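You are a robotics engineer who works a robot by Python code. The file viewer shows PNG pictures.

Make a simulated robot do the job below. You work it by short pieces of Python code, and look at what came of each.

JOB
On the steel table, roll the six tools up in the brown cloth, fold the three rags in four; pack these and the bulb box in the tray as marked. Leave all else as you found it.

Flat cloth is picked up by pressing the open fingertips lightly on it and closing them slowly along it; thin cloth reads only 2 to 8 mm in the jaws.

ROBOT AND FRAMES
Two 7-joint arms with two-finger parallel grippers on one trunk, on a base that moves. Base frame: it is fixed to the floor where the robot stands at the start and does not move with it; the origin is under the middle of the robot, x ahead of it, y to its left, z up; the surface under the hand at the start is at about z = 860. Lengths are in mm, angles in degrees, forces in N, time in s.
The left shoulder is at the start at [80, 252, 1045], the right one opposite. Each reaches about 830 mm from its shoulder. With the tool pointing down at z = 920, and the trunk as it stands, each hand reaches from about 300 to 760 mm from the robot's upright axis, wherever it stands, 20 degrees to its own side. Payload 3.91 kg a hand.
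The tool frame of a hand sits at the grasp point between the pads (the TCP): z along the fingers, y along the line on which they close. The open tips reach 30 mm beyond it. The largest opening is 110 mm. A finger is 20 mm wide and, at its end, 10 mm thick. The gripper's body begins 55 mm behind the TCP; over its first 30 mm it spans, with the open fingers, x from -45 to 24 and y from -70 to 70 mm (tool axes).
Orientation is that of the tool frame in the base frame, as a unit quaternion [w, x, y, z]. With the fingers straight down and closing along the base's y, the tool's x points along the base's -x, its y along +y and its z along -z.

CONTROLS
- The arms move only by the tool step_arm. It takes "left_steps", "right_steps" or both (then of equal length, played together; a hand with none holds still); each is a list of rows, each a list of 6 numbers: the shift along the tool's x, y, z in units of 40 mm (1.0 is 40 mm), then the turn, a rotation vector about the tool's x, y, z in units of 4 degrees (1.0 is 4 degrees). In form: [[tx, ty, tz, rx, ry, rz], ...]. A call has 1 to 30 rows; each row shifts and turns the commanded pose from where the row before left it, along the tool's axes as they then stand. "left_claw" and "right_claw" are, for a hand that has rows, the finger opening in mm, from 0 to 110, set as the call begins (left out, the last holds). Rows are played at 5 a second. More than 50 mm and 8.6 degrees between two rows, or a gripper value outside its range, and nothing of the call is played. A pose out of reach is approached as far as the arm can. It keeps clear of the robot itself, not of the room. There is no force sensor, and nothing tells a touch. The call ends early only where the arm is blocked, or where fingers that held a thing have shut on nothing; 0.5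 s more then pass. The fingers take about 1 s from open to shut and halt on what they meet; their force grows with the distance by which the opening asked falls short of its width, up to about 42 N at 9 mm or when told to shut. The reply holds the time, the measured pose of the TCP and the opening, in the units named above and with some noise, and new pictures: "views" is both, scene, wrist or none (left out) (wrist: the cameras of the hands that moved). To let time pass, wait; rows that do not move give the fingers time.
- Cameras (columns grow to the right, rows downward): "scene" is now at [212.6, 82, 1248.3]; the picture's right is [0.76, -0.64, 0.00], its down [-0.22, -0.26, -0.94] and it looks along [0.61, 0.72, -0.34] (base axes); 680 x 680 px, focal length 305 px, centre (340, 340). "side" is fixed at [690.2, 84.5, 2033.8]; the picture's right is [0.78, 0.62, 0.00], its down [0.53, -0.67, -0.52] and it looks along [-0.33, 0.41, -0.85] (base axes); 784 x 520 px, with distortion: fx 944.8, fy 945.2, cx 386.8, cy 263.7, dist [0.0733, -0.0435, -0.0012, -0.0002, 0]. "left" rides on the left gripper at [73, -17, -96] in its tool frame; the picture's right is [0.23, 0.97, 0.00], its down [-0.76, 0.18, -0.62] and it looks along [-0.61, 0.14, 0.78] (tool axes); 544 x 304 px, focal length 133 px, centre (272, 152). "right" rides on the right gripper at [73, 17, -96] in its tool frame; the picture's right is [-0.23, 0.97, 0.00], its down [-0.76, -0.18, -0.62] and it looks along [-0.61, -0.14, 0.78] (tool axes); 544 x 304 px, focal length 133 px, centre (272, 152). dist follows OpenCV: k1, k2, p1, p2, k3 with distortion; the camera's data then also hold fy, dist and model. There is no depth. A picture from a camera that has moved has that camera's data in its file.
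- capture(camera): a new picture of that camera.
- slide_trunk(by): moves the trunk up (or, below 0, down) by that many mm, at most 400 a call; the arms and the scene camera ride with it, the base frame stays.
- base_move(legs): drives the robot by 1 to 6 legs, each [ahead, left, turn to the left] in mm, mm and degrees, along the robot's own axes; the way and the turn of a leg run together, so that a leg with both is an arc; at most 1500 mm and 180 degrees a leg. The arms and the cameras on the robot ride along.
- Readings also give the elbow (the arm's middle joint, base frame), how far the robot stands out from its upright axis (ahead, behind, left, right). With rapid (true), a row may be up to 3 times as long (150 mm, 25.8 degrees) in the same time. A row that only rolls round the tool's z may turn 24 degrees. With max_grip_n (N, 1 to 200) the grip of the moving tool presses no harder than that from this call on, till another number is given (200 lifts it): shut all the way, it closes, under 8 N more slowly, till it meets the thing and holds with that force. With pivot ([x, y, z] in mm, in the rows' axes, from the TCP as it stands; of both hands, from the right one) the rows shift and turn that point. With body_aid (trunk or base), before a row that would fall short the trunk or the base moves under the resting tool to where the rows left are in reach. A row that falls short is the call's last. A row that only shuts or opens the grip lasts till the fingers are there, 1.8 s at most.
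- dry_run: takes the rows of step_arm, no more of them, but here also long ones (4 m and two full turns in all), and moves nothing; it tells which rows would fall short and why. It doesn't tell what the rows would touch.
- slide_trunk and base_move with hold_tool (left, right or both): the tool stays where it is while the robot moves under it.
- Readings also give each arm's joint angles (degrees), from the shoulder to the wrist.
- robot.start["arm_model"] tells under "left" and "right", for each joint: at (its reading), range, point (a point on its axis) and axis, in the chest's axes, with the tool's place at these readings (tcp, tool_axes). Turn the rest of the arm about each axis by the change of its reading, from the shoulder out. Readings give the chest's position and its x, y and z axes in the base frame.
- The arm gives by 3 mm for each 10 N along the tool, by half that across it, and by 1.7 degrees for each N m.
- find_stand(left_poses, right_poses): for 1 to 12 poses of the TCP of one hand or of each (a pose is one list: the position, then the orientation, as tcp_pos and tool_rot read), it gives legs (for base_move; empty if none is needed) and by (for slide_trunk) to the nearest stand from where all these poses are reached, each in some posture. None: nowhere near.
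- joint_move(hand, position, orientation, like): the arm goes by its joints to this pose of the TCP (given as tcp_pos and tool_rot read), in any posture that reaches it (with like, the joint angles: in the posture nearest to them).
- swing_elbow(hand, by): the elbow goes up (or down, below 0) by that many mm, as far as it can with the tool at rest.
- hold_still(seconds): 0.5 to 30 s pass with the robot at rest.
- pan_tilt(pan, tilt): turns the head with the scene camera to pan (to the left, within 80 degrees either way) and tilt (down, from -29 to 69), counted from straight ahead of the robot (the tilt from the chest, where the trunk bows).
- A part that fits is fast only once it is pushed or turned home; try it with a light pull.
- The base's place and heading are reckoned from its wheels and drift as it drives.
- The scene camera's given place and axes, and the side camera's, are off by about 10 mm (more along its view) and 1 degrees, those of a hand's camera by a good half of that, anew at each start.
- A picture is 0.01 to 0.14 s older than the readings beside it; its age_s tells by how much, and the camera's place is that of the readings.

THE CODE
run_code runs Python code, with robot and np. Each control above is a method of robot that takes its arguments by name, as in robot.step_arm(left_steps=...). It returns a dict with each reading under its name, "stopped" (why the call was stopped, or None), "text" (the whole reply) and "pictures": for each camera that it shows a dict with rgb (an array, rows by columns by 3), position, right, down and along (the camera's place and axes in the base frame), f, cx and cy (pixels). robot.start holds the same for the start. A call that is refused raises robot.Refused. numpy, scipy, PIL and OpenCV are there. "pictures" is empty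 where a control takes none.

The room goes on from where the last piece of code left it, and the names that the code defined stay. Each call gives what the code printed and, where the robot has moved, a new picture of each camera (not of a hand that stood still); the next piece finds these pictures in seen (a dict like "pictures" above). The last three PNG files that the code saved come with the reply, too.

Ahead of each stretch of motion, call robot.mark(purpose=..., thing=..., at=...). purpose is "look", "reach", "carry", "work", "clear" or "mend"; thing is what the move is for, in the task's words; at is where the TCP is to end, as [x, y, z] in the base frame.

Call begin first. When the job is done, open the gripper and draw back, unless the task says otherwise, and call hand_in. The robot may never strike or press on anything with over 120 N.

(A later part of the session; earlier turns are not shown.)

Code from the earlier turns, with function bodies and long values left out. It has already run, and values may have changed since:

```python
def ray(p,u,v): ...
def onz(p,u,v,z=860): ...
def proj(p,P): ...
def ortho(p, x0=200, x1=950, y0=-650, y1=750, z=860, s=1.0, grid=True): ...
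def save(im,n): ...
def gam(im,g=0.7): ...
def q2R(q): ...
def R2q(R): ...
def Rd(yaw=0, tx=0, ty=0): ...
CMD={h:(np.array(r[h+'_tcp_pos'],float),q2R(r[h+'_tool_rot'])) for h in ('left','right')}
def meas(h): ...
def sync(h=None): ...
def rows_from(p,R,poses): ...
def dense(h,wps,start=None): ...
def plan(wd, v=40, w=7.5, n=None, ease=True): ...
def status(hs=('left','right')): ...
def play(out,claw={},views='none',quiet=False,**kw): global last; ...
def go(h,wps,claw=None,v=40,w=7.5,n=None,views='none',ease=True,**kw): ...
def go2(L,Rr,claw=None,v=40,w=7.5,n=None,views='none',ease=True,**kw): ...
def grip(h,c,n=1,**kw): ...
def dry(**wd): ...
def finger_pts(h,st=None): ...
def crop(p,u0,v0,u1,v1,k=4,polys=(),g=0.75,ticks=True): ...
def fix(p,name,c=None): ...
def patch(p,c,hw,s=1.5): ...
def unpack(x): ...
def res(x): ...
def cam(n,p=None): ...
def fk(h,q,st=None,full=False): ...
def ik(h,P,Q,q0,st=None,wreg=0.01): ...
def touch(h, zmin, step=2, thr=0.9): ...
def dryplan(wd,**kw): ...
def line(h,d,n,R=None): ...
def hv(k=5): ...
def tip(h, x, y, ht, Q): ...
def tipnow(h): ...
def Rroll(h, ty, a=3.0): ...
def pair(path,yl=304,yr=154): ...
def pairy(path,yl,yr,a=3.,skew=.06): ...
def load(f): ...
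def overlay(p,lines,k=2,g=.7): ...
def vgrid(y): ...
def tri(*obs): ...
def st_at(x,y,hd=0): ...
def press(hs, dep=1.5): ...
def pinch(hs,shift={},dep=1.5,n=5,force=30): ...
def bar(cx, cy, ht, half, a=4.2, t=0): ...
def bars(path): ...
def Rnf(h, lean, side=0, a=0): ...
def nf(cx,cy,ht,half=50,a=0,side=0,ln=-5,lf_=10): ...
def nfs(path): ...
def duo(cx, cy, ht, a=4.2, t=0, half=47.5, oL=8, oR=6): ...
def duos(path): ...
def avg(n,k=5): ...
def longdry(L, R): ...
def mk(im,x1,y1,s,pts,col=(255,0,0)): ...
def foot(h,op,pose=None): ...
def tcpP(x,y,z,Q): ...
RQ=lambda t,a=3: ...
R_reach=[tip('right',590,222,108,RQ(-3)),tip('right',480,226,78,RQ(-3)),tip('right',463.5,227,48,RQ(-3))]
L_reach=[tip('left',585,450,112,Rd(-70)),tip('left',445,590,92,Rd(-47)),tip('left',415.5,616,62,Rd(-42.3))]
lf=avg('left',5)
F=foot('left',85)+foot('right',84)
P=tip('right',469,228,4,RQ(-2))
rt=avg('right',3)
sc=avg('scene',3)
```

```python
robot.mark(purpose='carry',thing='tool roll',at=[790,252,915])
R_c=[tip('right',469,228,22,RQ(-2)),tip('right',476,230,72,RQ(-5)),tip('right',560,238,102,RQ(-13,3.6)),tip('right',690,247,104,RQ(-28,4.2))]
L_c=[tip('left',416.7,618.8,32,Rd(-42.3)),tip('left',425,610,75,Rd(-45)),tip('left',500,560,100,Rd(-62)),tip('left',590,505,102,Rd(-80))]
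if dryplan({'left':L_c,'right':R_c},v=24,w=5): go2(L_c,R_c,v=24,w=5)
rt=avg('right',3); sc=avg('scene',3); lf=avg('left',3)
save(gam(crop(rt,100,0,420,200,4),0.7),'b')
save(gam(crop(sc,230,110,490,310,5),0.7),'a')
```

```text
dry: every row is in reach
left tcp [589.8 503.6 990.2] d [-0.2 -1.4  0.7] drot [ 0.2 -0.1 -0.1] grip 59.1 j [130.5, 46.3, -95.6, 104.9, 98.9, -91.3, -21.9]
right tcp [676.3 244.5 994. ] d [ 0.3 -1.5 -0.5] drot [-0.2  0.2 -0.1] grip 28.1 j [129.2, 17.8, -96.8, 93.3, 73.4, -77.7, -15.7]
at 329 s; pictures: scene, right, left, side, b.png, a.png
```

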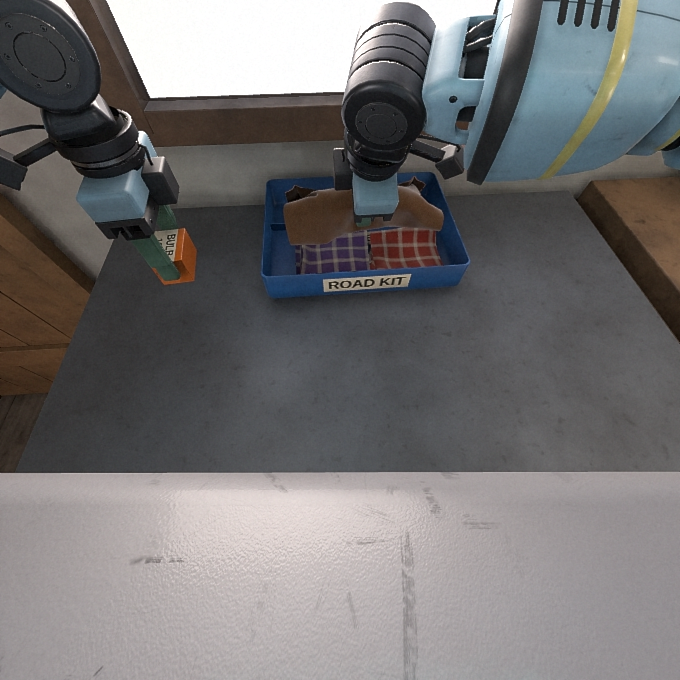

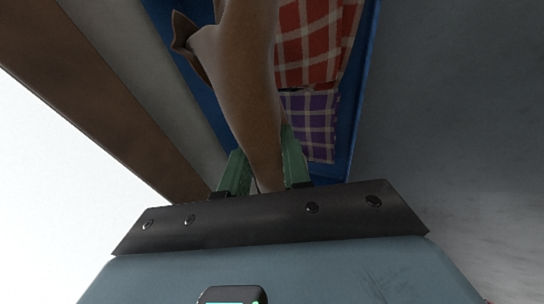

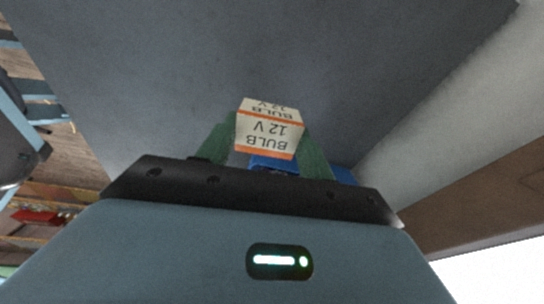

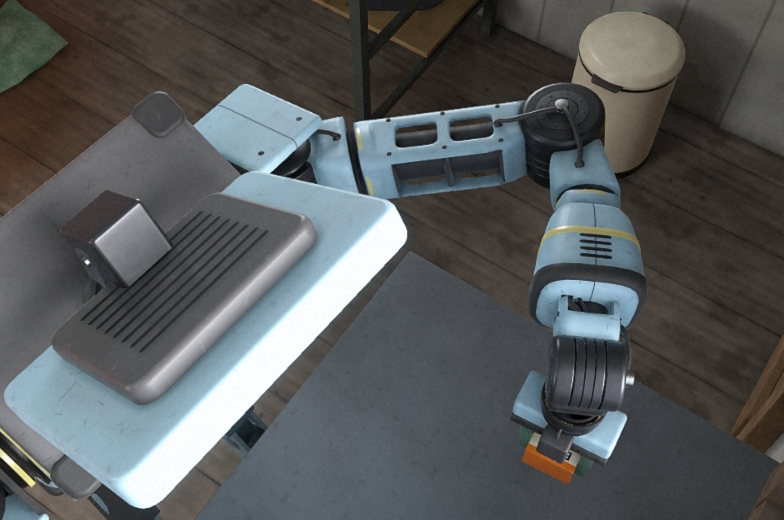

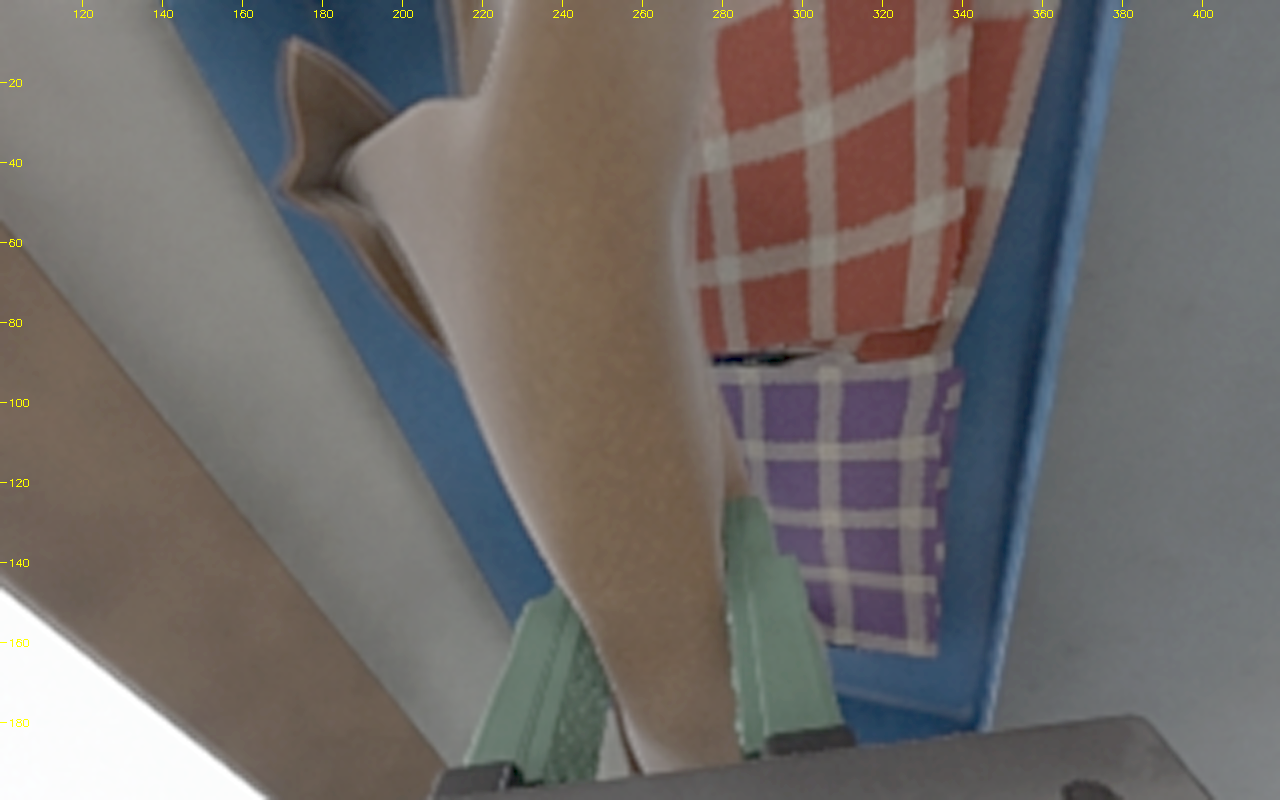

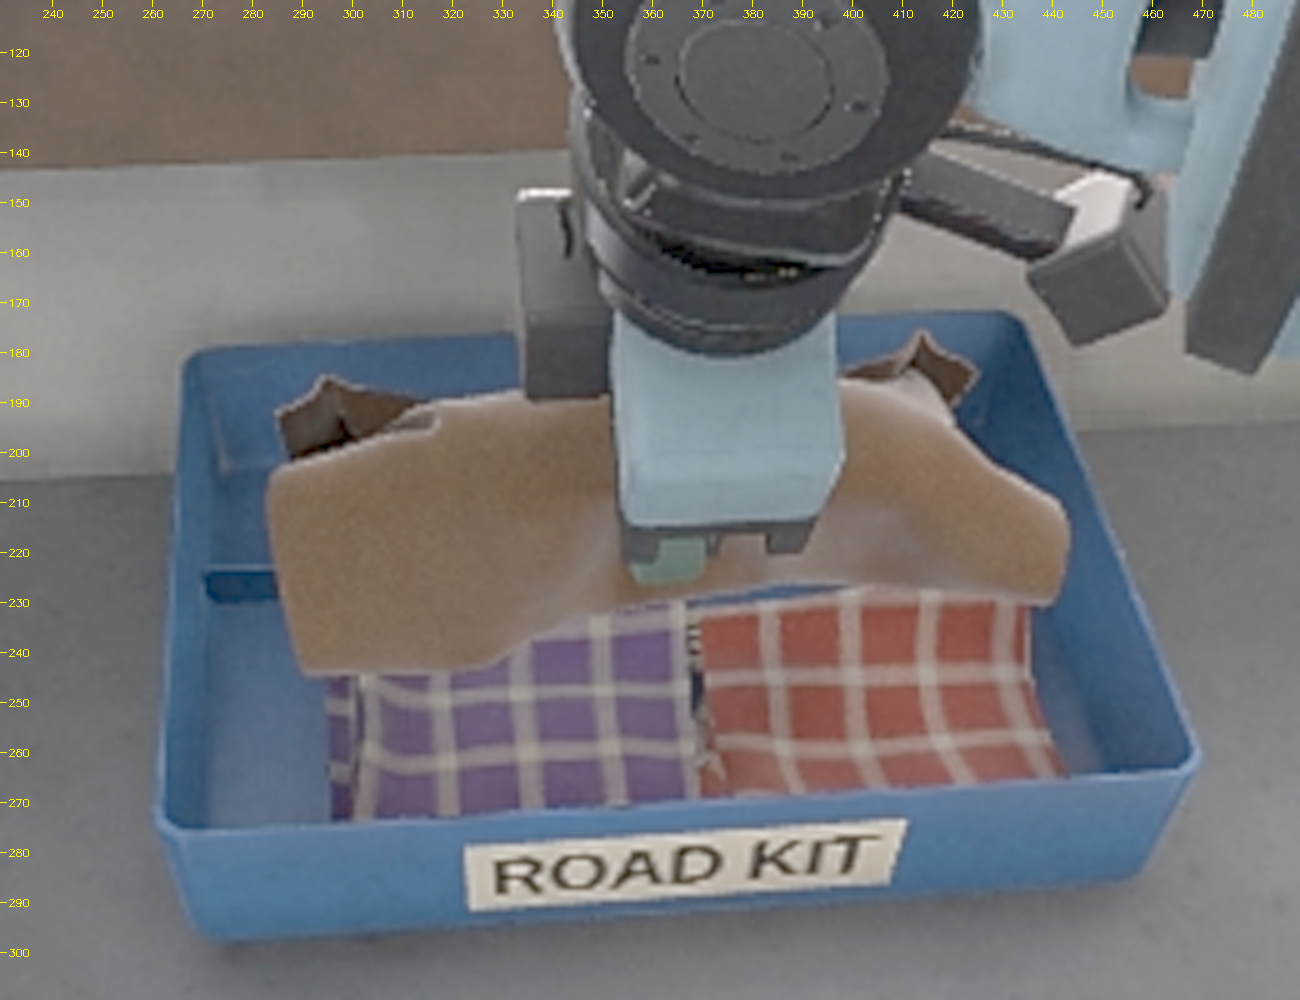

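```python
R_p=[tip('right',768,252,88,RQ(-39,4.2)),tip('right',800,254,63,RQ(-44,4.2)),tip('right',814,255,46,RQ(-44,4.2)),tip('right',820,255,34,RQ(-44,4.2))]
if dryplan({'right':R_p},v=16,w=4): go('right',R_p,v=16,w=4)
rt=avg('right',3); sc=avg('scene',3)
save(gam(crop(rt,100,0,420,200,4),0.7),'b')
save(gam(crop(sc,250,110,470,280,6),0.7),'a')
```

```text
dry: every row is in reach
right tcp [798.9 252.2 920.2] d [-0.3 -1.3  0.6] drot [-0.   0.1 -0.1] grip 28.1 j [119.8, 9.5, -103.7, 70.1, 53.3, -57.8, -17.3]
at 333 s; pictures: scene, right, side, b.png, a.png
```

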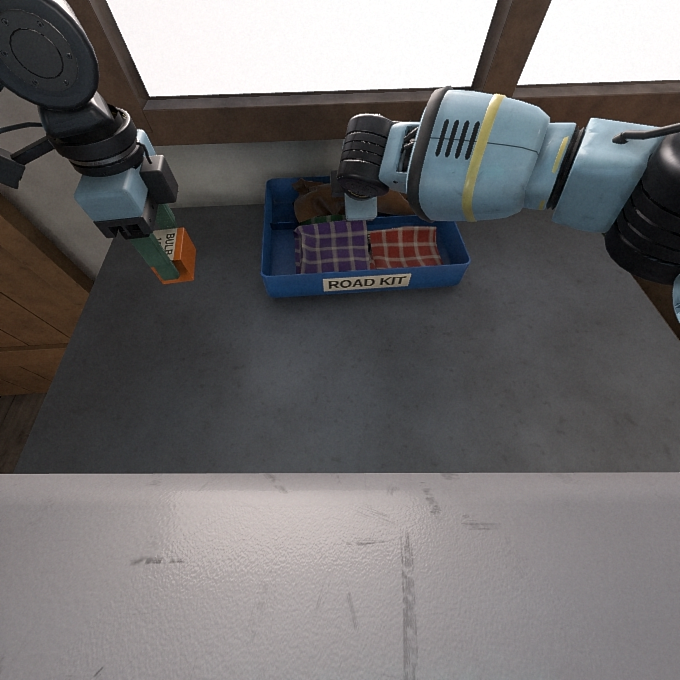

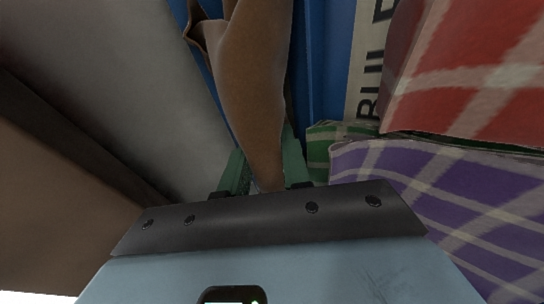

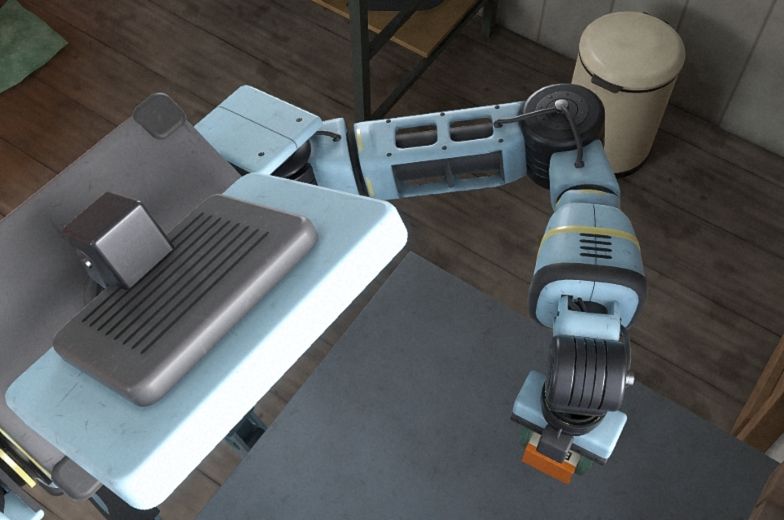

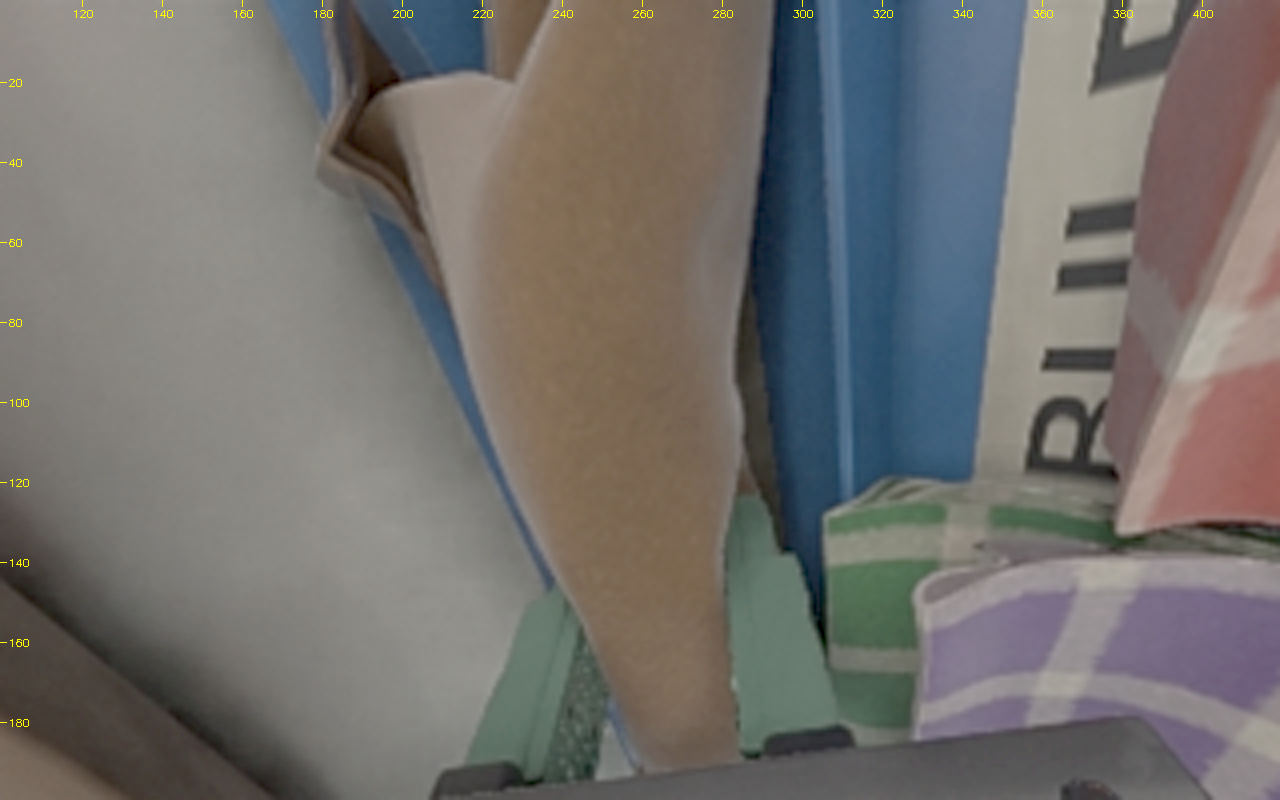

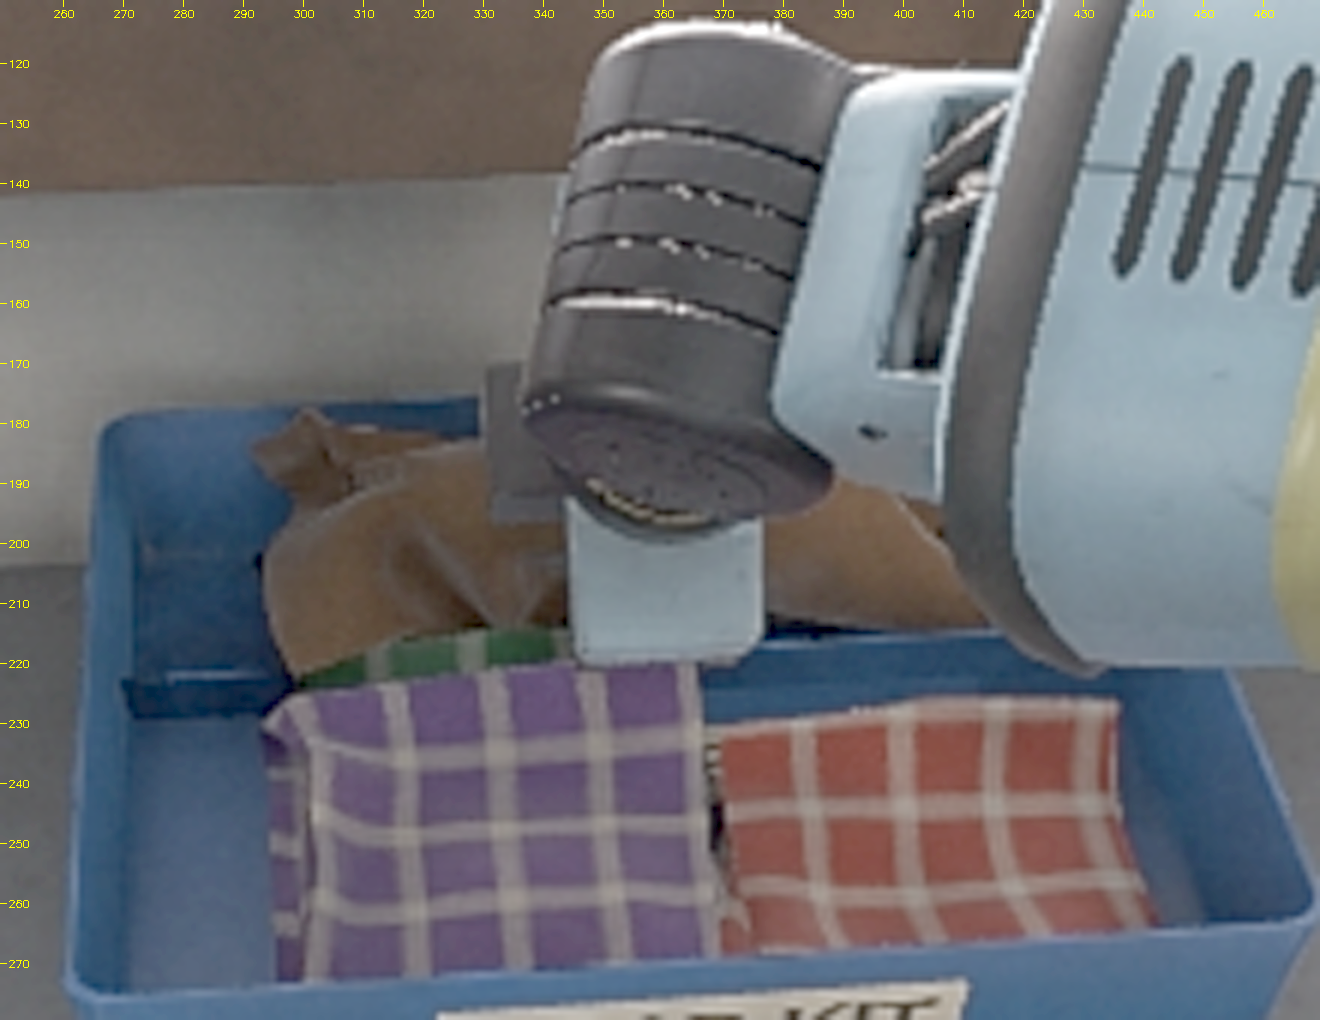

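```python
R_p=[tip('right',822,256,30,RQ(-44,2)),tip('right',825,257,26,RQ(-44.5,-1.5))]
go('right',R_p,n=4)
rt=avg('right',3); sc=avg('scene',3)
save(gam(crop(rt,100,0,420,200,4),0.7),'b')
save(gam(crop(sc,250,140,470,280,6),0.7),'a')
```

```text
right tcp [803.1 256.3 912.6] d [-0.9 -1.3  1.2] drot [-0.  -0.1  0.1] grip 28.1 j [118.6, 6.4, -103.9, 66.4, 51.2, -60.6, -12.3]
at 334 s; pictures: scene, right, side, b.png, a.png
```

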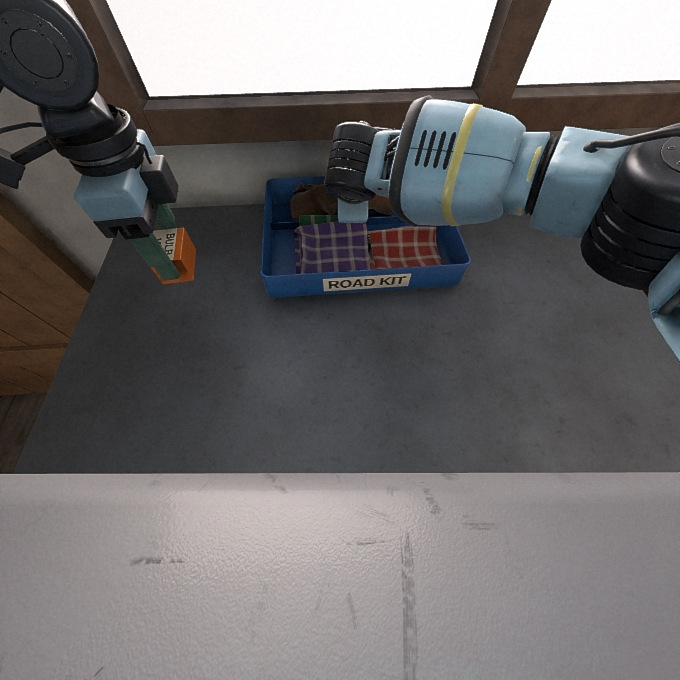

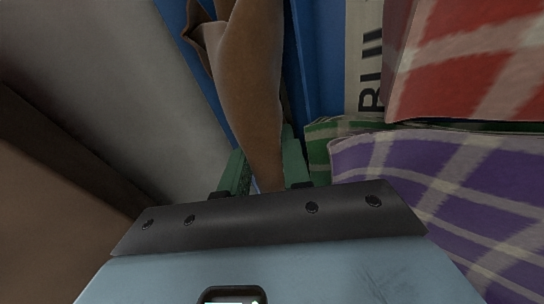

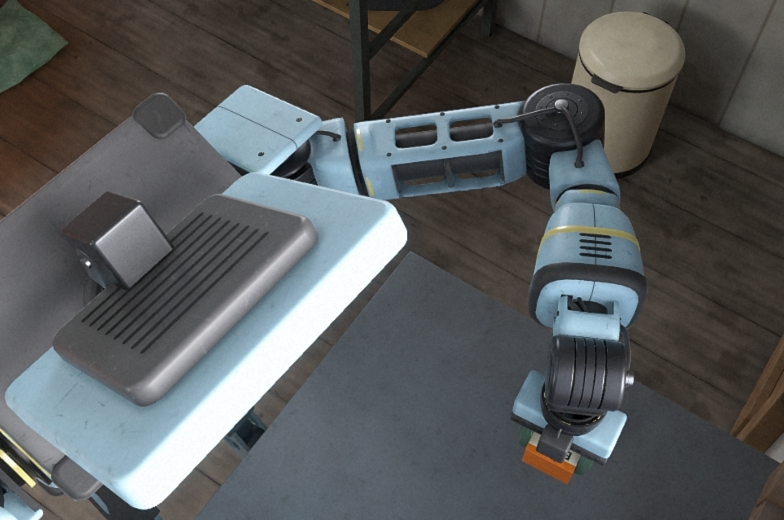

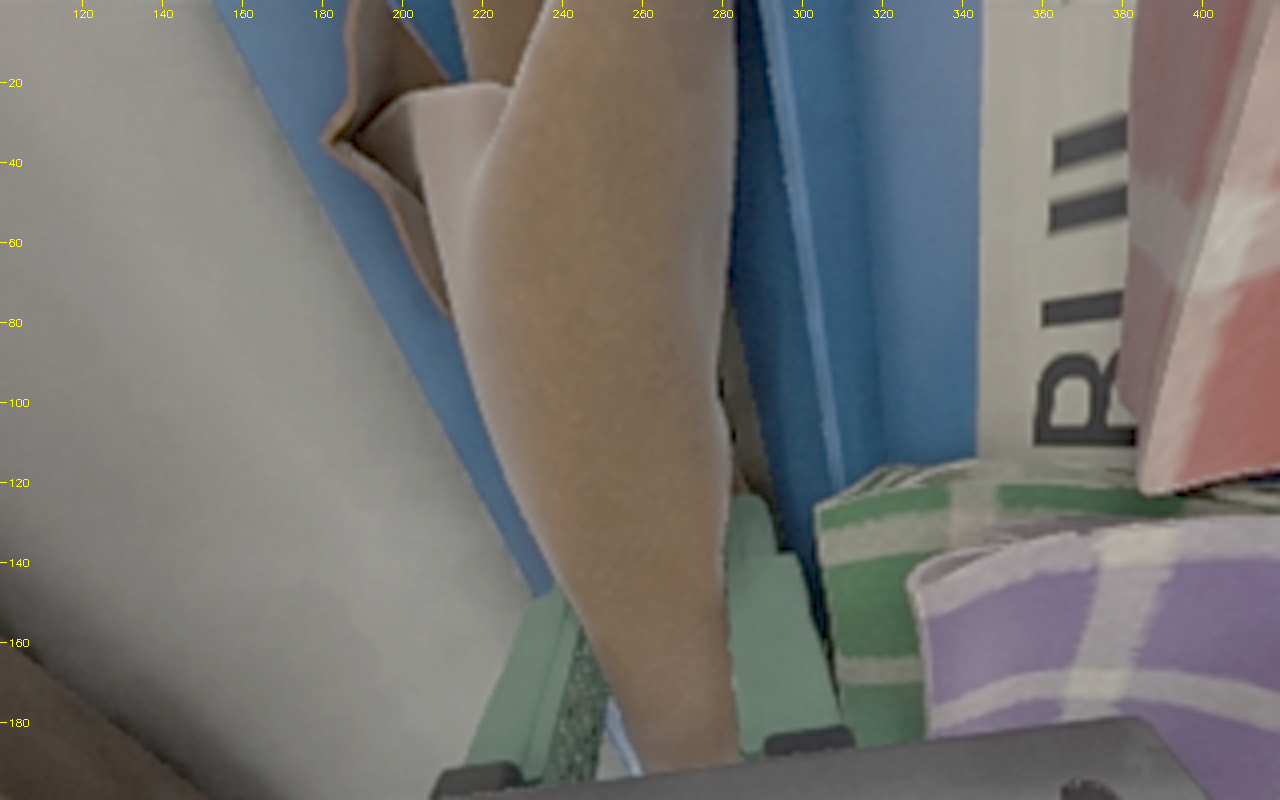

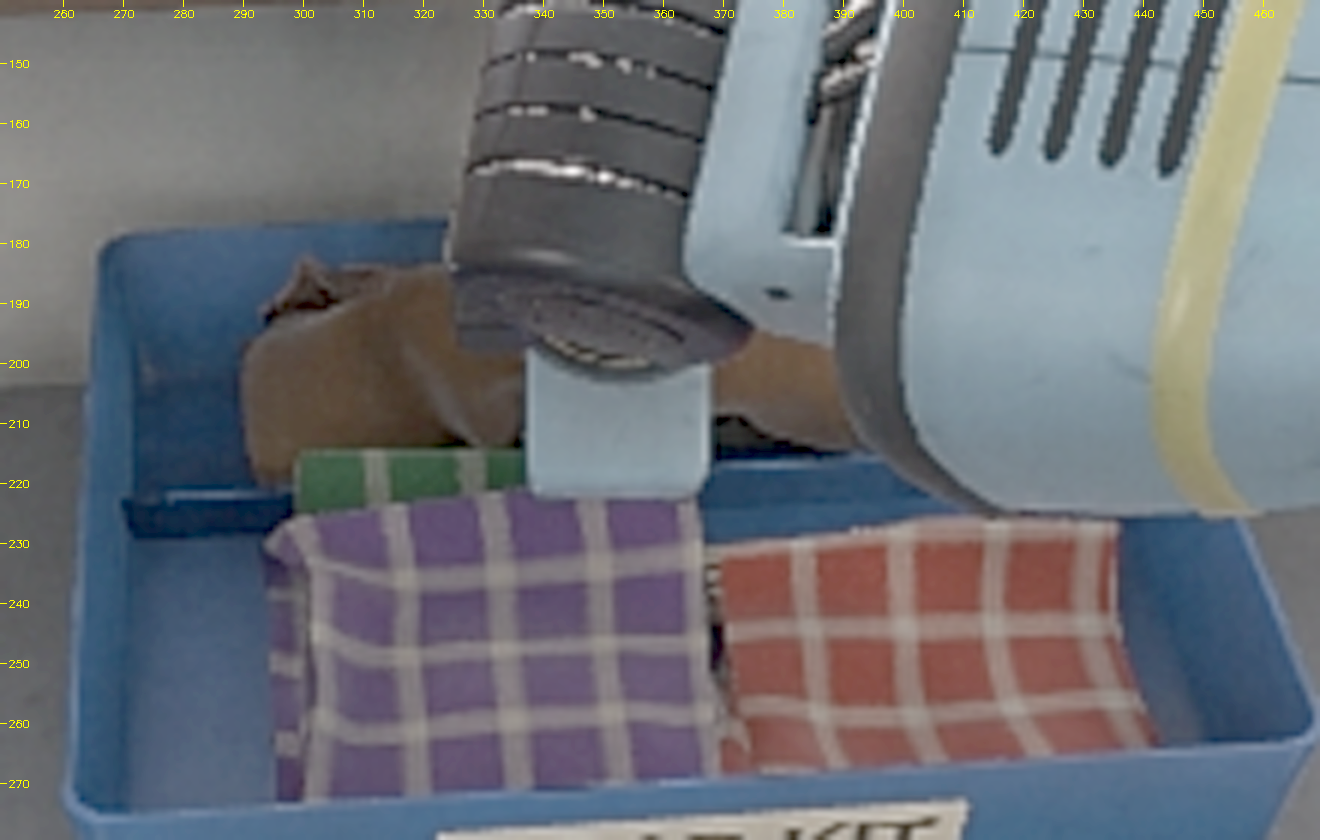

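```python
robot.mark(purpose='clear',thing='tool roll',at=[700,254,1010])
Qr=RQ(-44.5,-1.5)
go('right',[tip('right',823,257,31,Qr)],claw=40,n=3)
go('right',[tip('right',812,257,44,Qr),tip('right',798,257,58,Qr)],claw=52,n=5)
rt=avg('right',3); sc=avg('scene',3)
save(gam(crop(rt,100,0,420,200,4),0.7),'b')
```

```text
right tcp [802.  256.3 916.7] d [ 0.  -1.3  0.3] drot [-0.  -0.1  0.1] grip 40.2 j [119.0, 6.7, -103.6, 67.1, 51.4, -61.1, -12.4]
right tcp [776.7 255.8 943.7] d [-0.3 -1.8  0.3] drot [ 0.  -0.2  0.1] grip 52.3 j [122.8, 9.6, -103.7, 76.1, 52.3, -65.4, -8.6]
at 337 s; pictures: scene, right, side, b.png
```

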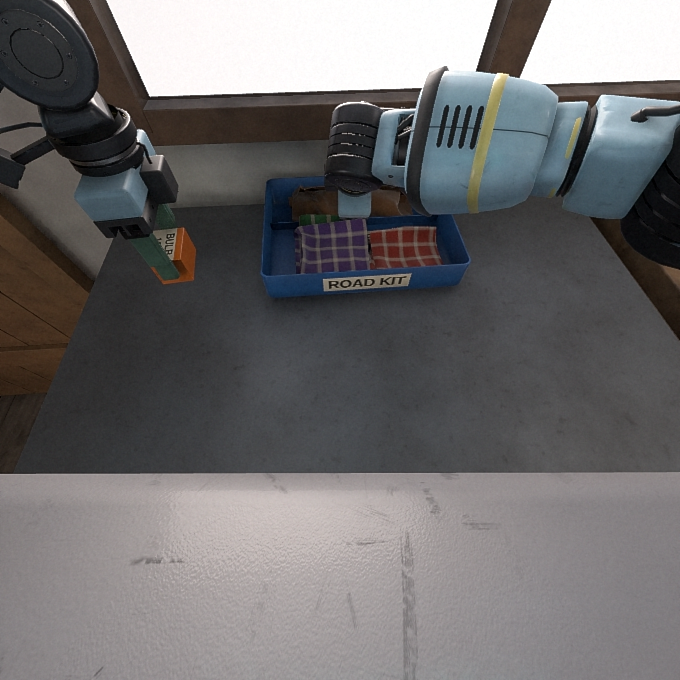

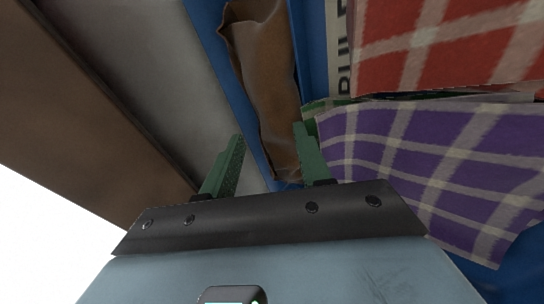

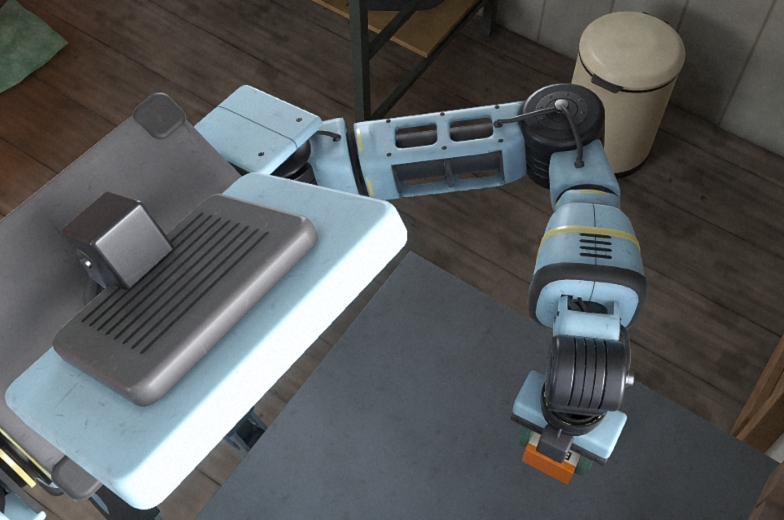

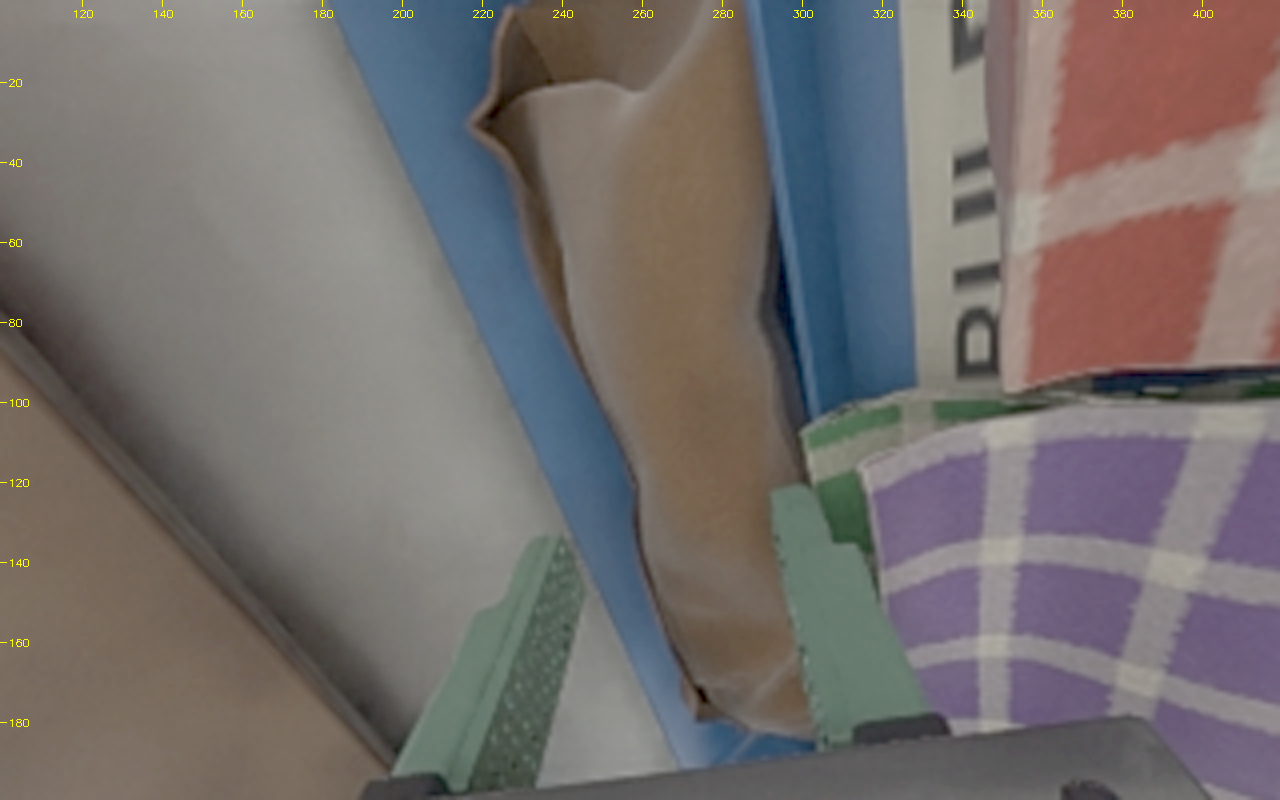

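```python
robot.mark(purpose='carry',thing='bulb box',at=[703,381,905])
Rw=[tip('right',765,252,90,RQ(-38,0)),tip('right',738,215,98,RQ(-20,2)),tip('right',734,172,80,RQ(-6,2)),tip('right',736,166,58,RQ(-3,1.5))]
Lw=[tip('left',625,470,104,Rd(-82)),tip('left',675,410,100,Rd(-85)),tip('left',700,383,86,Rd(-85.8)),tip('left',703,381,62,Rd(-85.8))]
if dryplan({'left':Lw,'right':Rw},v=26): go2(Lw,Rw,claw=(0,40),v=26) if False else play(plan({'left':Lw,'right':Rw},26),{'right':40})
rt=avg('right',5); sc=avg('scene',5); lf=avg('left',5)
save(gam(crop(sc,250,140,470,300,6),0.7),'a')
save(np.hstack([gam(crop(lf,170,30,380,190,4),0.6),gam(crop(rt,170,30,380,190,4),0.6)]),'b')
F=foot('right',40)
save(np.hstack([gam(ortho(lf,600,800,320,440,z=864,s=4),0.6),mk(gam(ortho(rt,600,800,70,260,z=876,s=4),0.6),800,260,4,F)]),'c')
```

```text
dry: every row is in reach
left tcp [702.6 379.7 950. ] d [-0.4 -1.3  0.5] drot [ 0.2 -0.2  0. ] grip 59.1 j [124.3, 16.7, -96.9, 67.4, 97.1, -87.5, -35.7]
right tcp [734.6 164.1 951.9] d [ 0.2 -1.9 -0.1] drot [ 0.  -0.3 -0.1] grip 40.2 j [122.6, 14.9, -94.2, 60.1, 92.9, -87.0, -46.3]
at 340 s; pictures: scene, right, left, side, a.png, b.png, c.png
```

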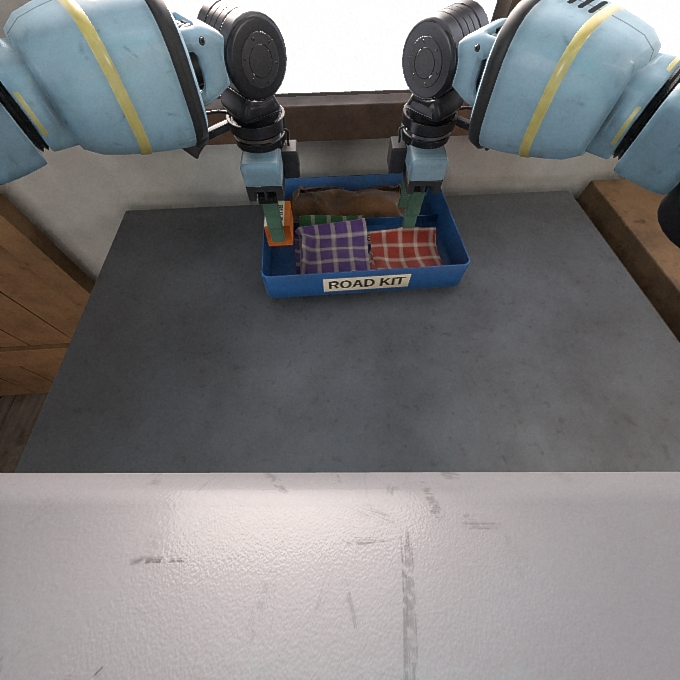

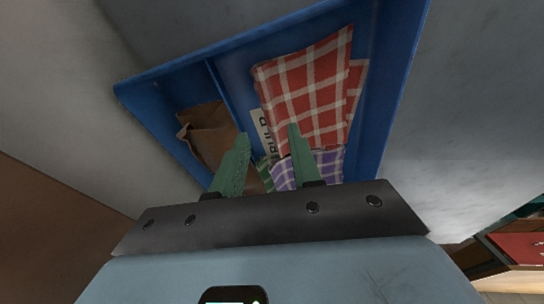

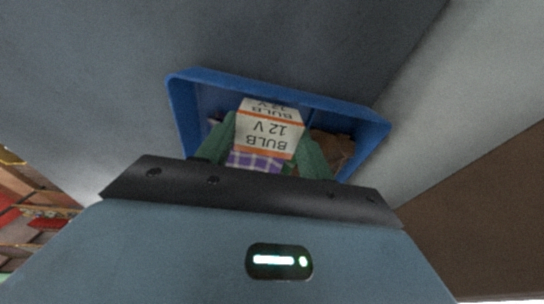

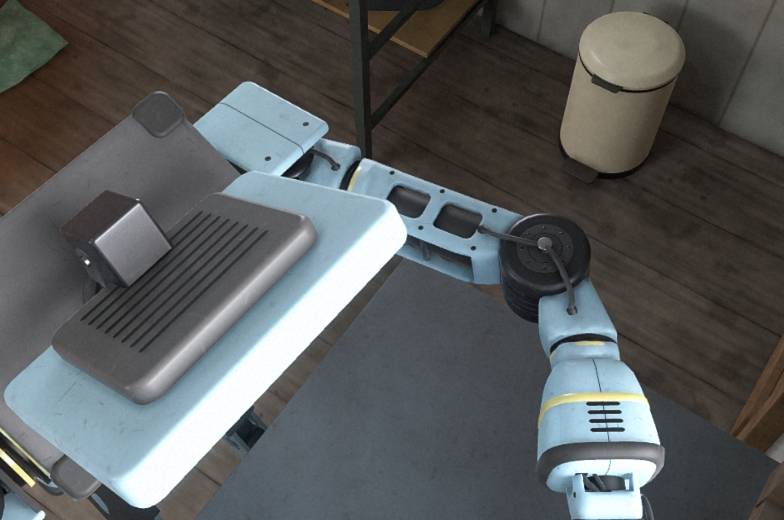

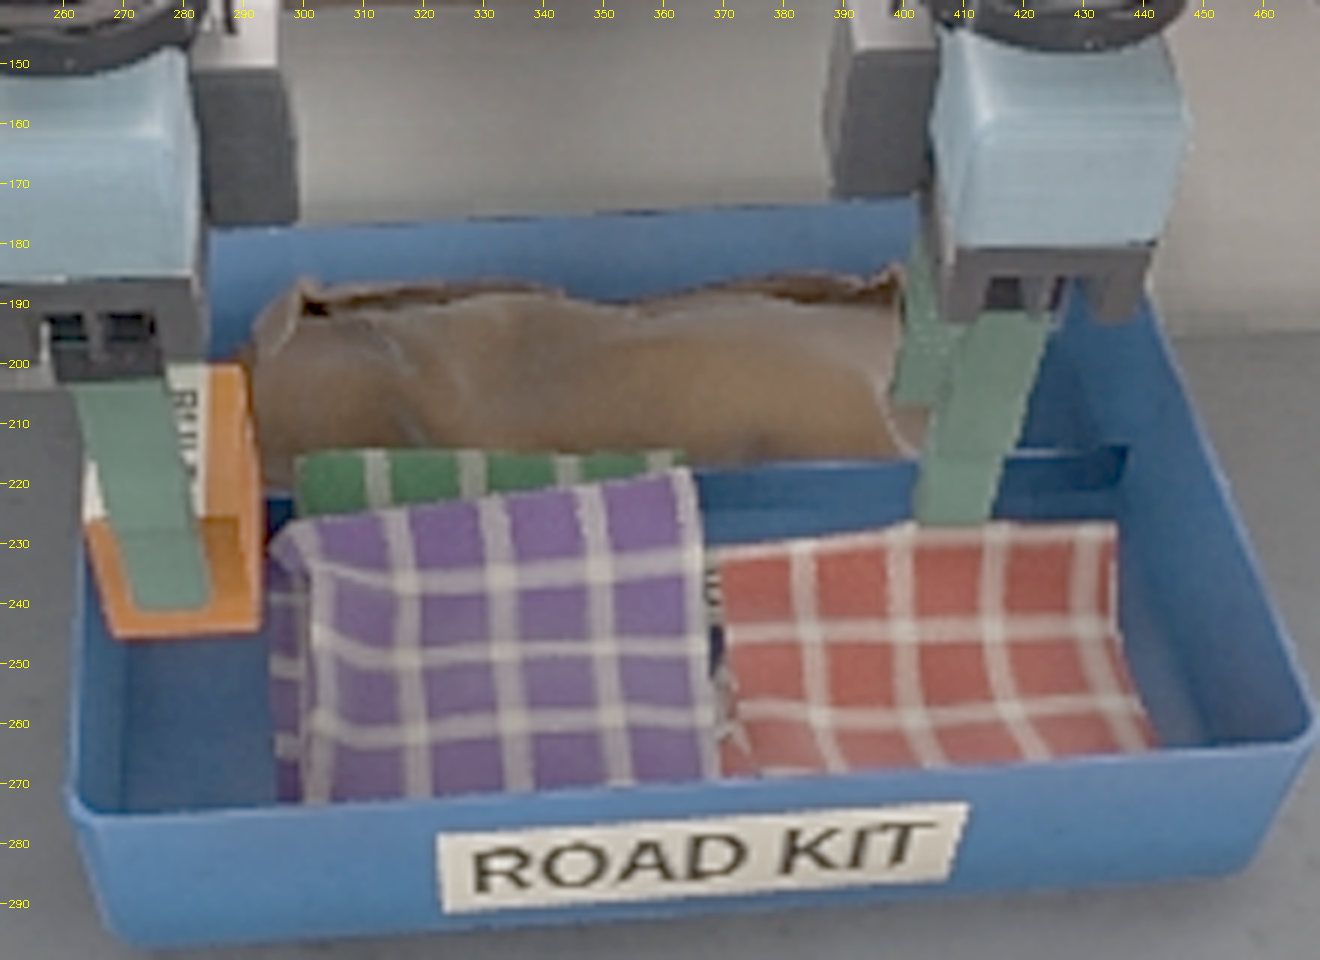

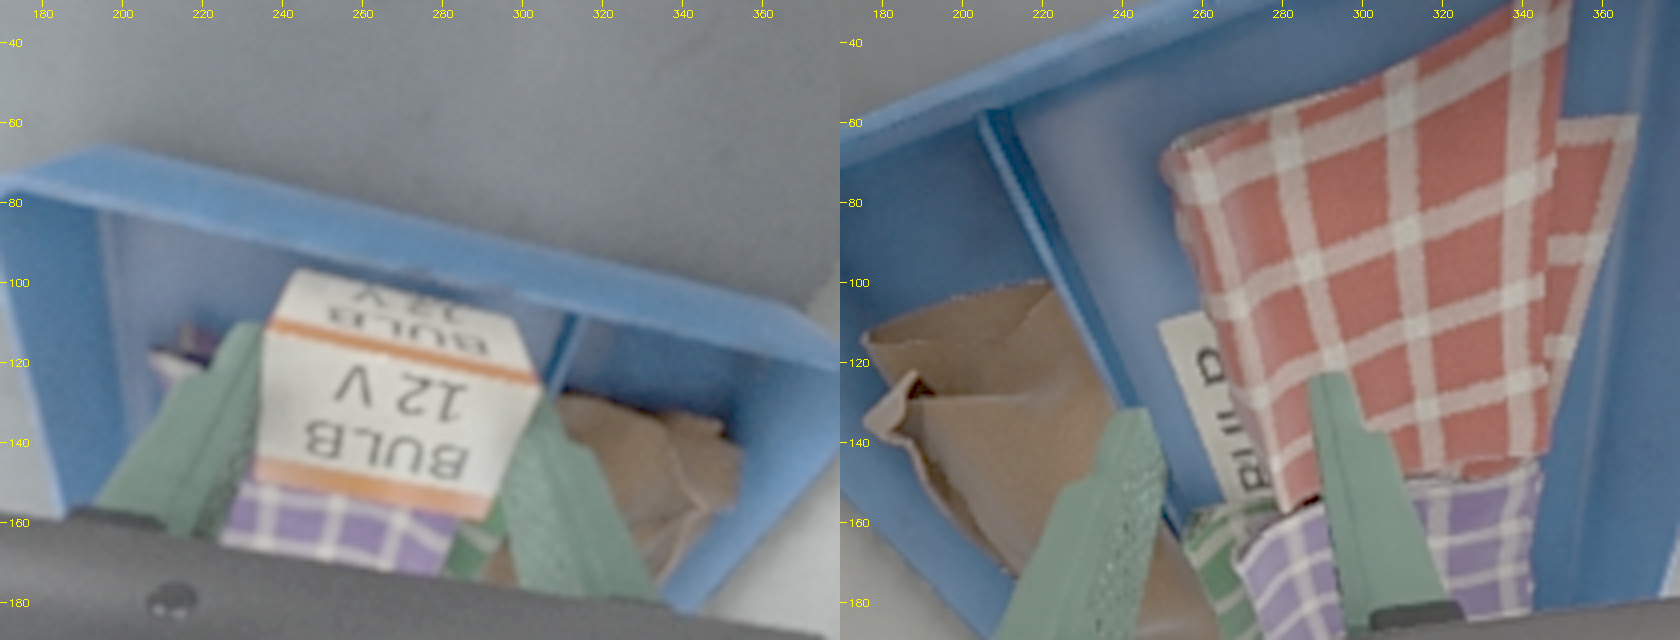

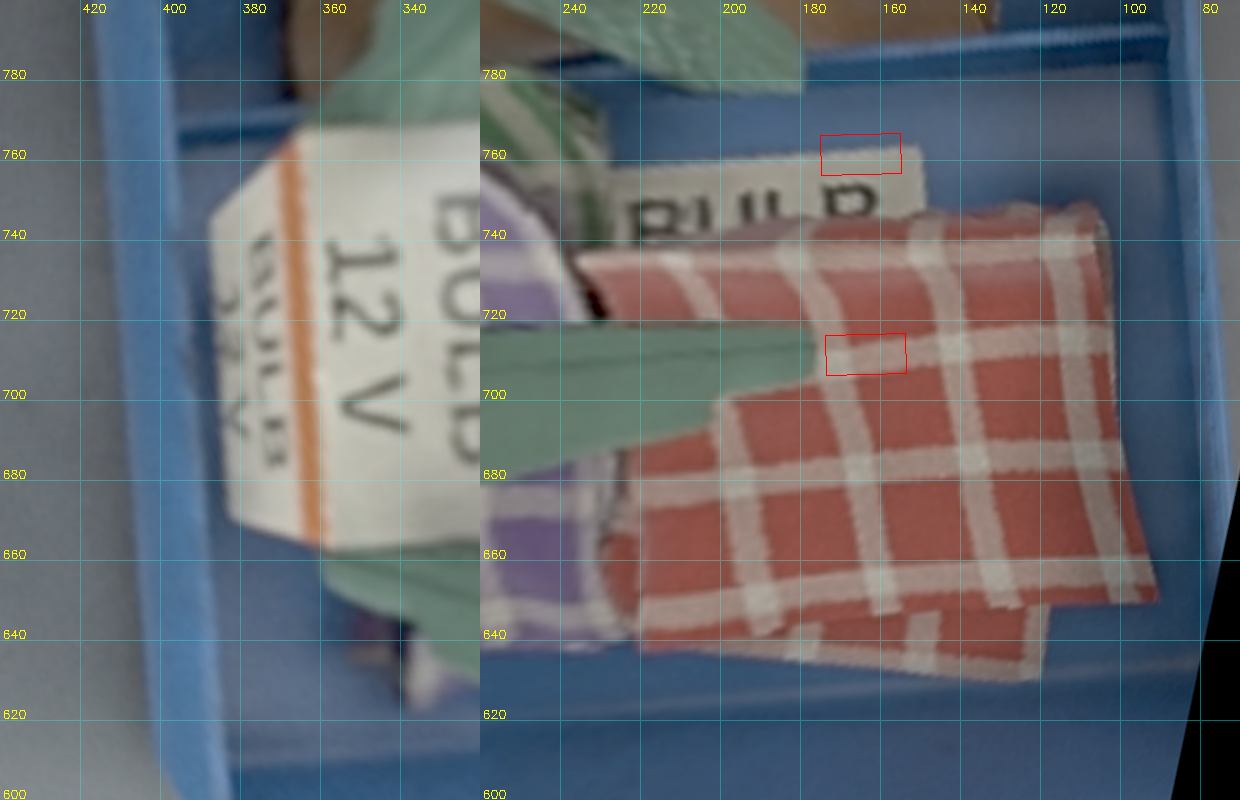

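```python
print('box',onz(sc,268.5,245.7,907),onz(sc,293,244.5,907))
print('wall',onz(sc,270,272,864),onz(sc,270,250,864))
print('pile',onz(sc,295,270,870),onz(sc,294.3,245,878),onz(sc,294.3,231,885))
print(sc['position'])
```

```text
box [674.63 396.82 907.  ] [677.49 355.98 907.  ]
wall [655.65 400.62 864.  ] [709.69 406.68 864.  ]
pile [654.8  355.64 870.  ] [707.64 359.67 878.  ] [736.29 360.86 885.  ]
[ 282.76  278.89 1271.27]
at 340 s; pictures: none, as the robot has not moved
```

```python
go('left',[tip('left',703,384.3,48,Rd(-85.5)),tip('left',703,384.3,21,Rd(-85.5))],v=12)
touch('left',zmin=899,step=1.5,thr=1.3)
status(['left'])
sc=avg('scene',3); save(gam(crop(sc,250,160,380,300,7),0.7),'a')
```

```text
left tcp [702.1 383.  908.9] d [-0.9 -1.3  0.4] drot [ 0.2 -0.1 -0.4] grip 59.1 j [120.4, 17.2, -97.6, 67.8, 94.3, -84.3, -35.6]
  z [('left', np.float64(907.0), np.float64(907.8))]
  z [('left', np.float64(905.5), np.float64(906.2))]
  z [('left', np.float64(904.0), np.float64(904.7))]
  z [('left', np.float64(902.5), np.float64(904.4))]
left tcp [702.2 383.  904.4] d [-0.8 -1.3  1.9] drot [ 0.2  0.  -0. ] grip 59.1 j [119.9, 17.1, -97.7, 67.5, 94.0, -84.1, -35.3]
at 344 s; pictures: scene, left, side, a.png
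```

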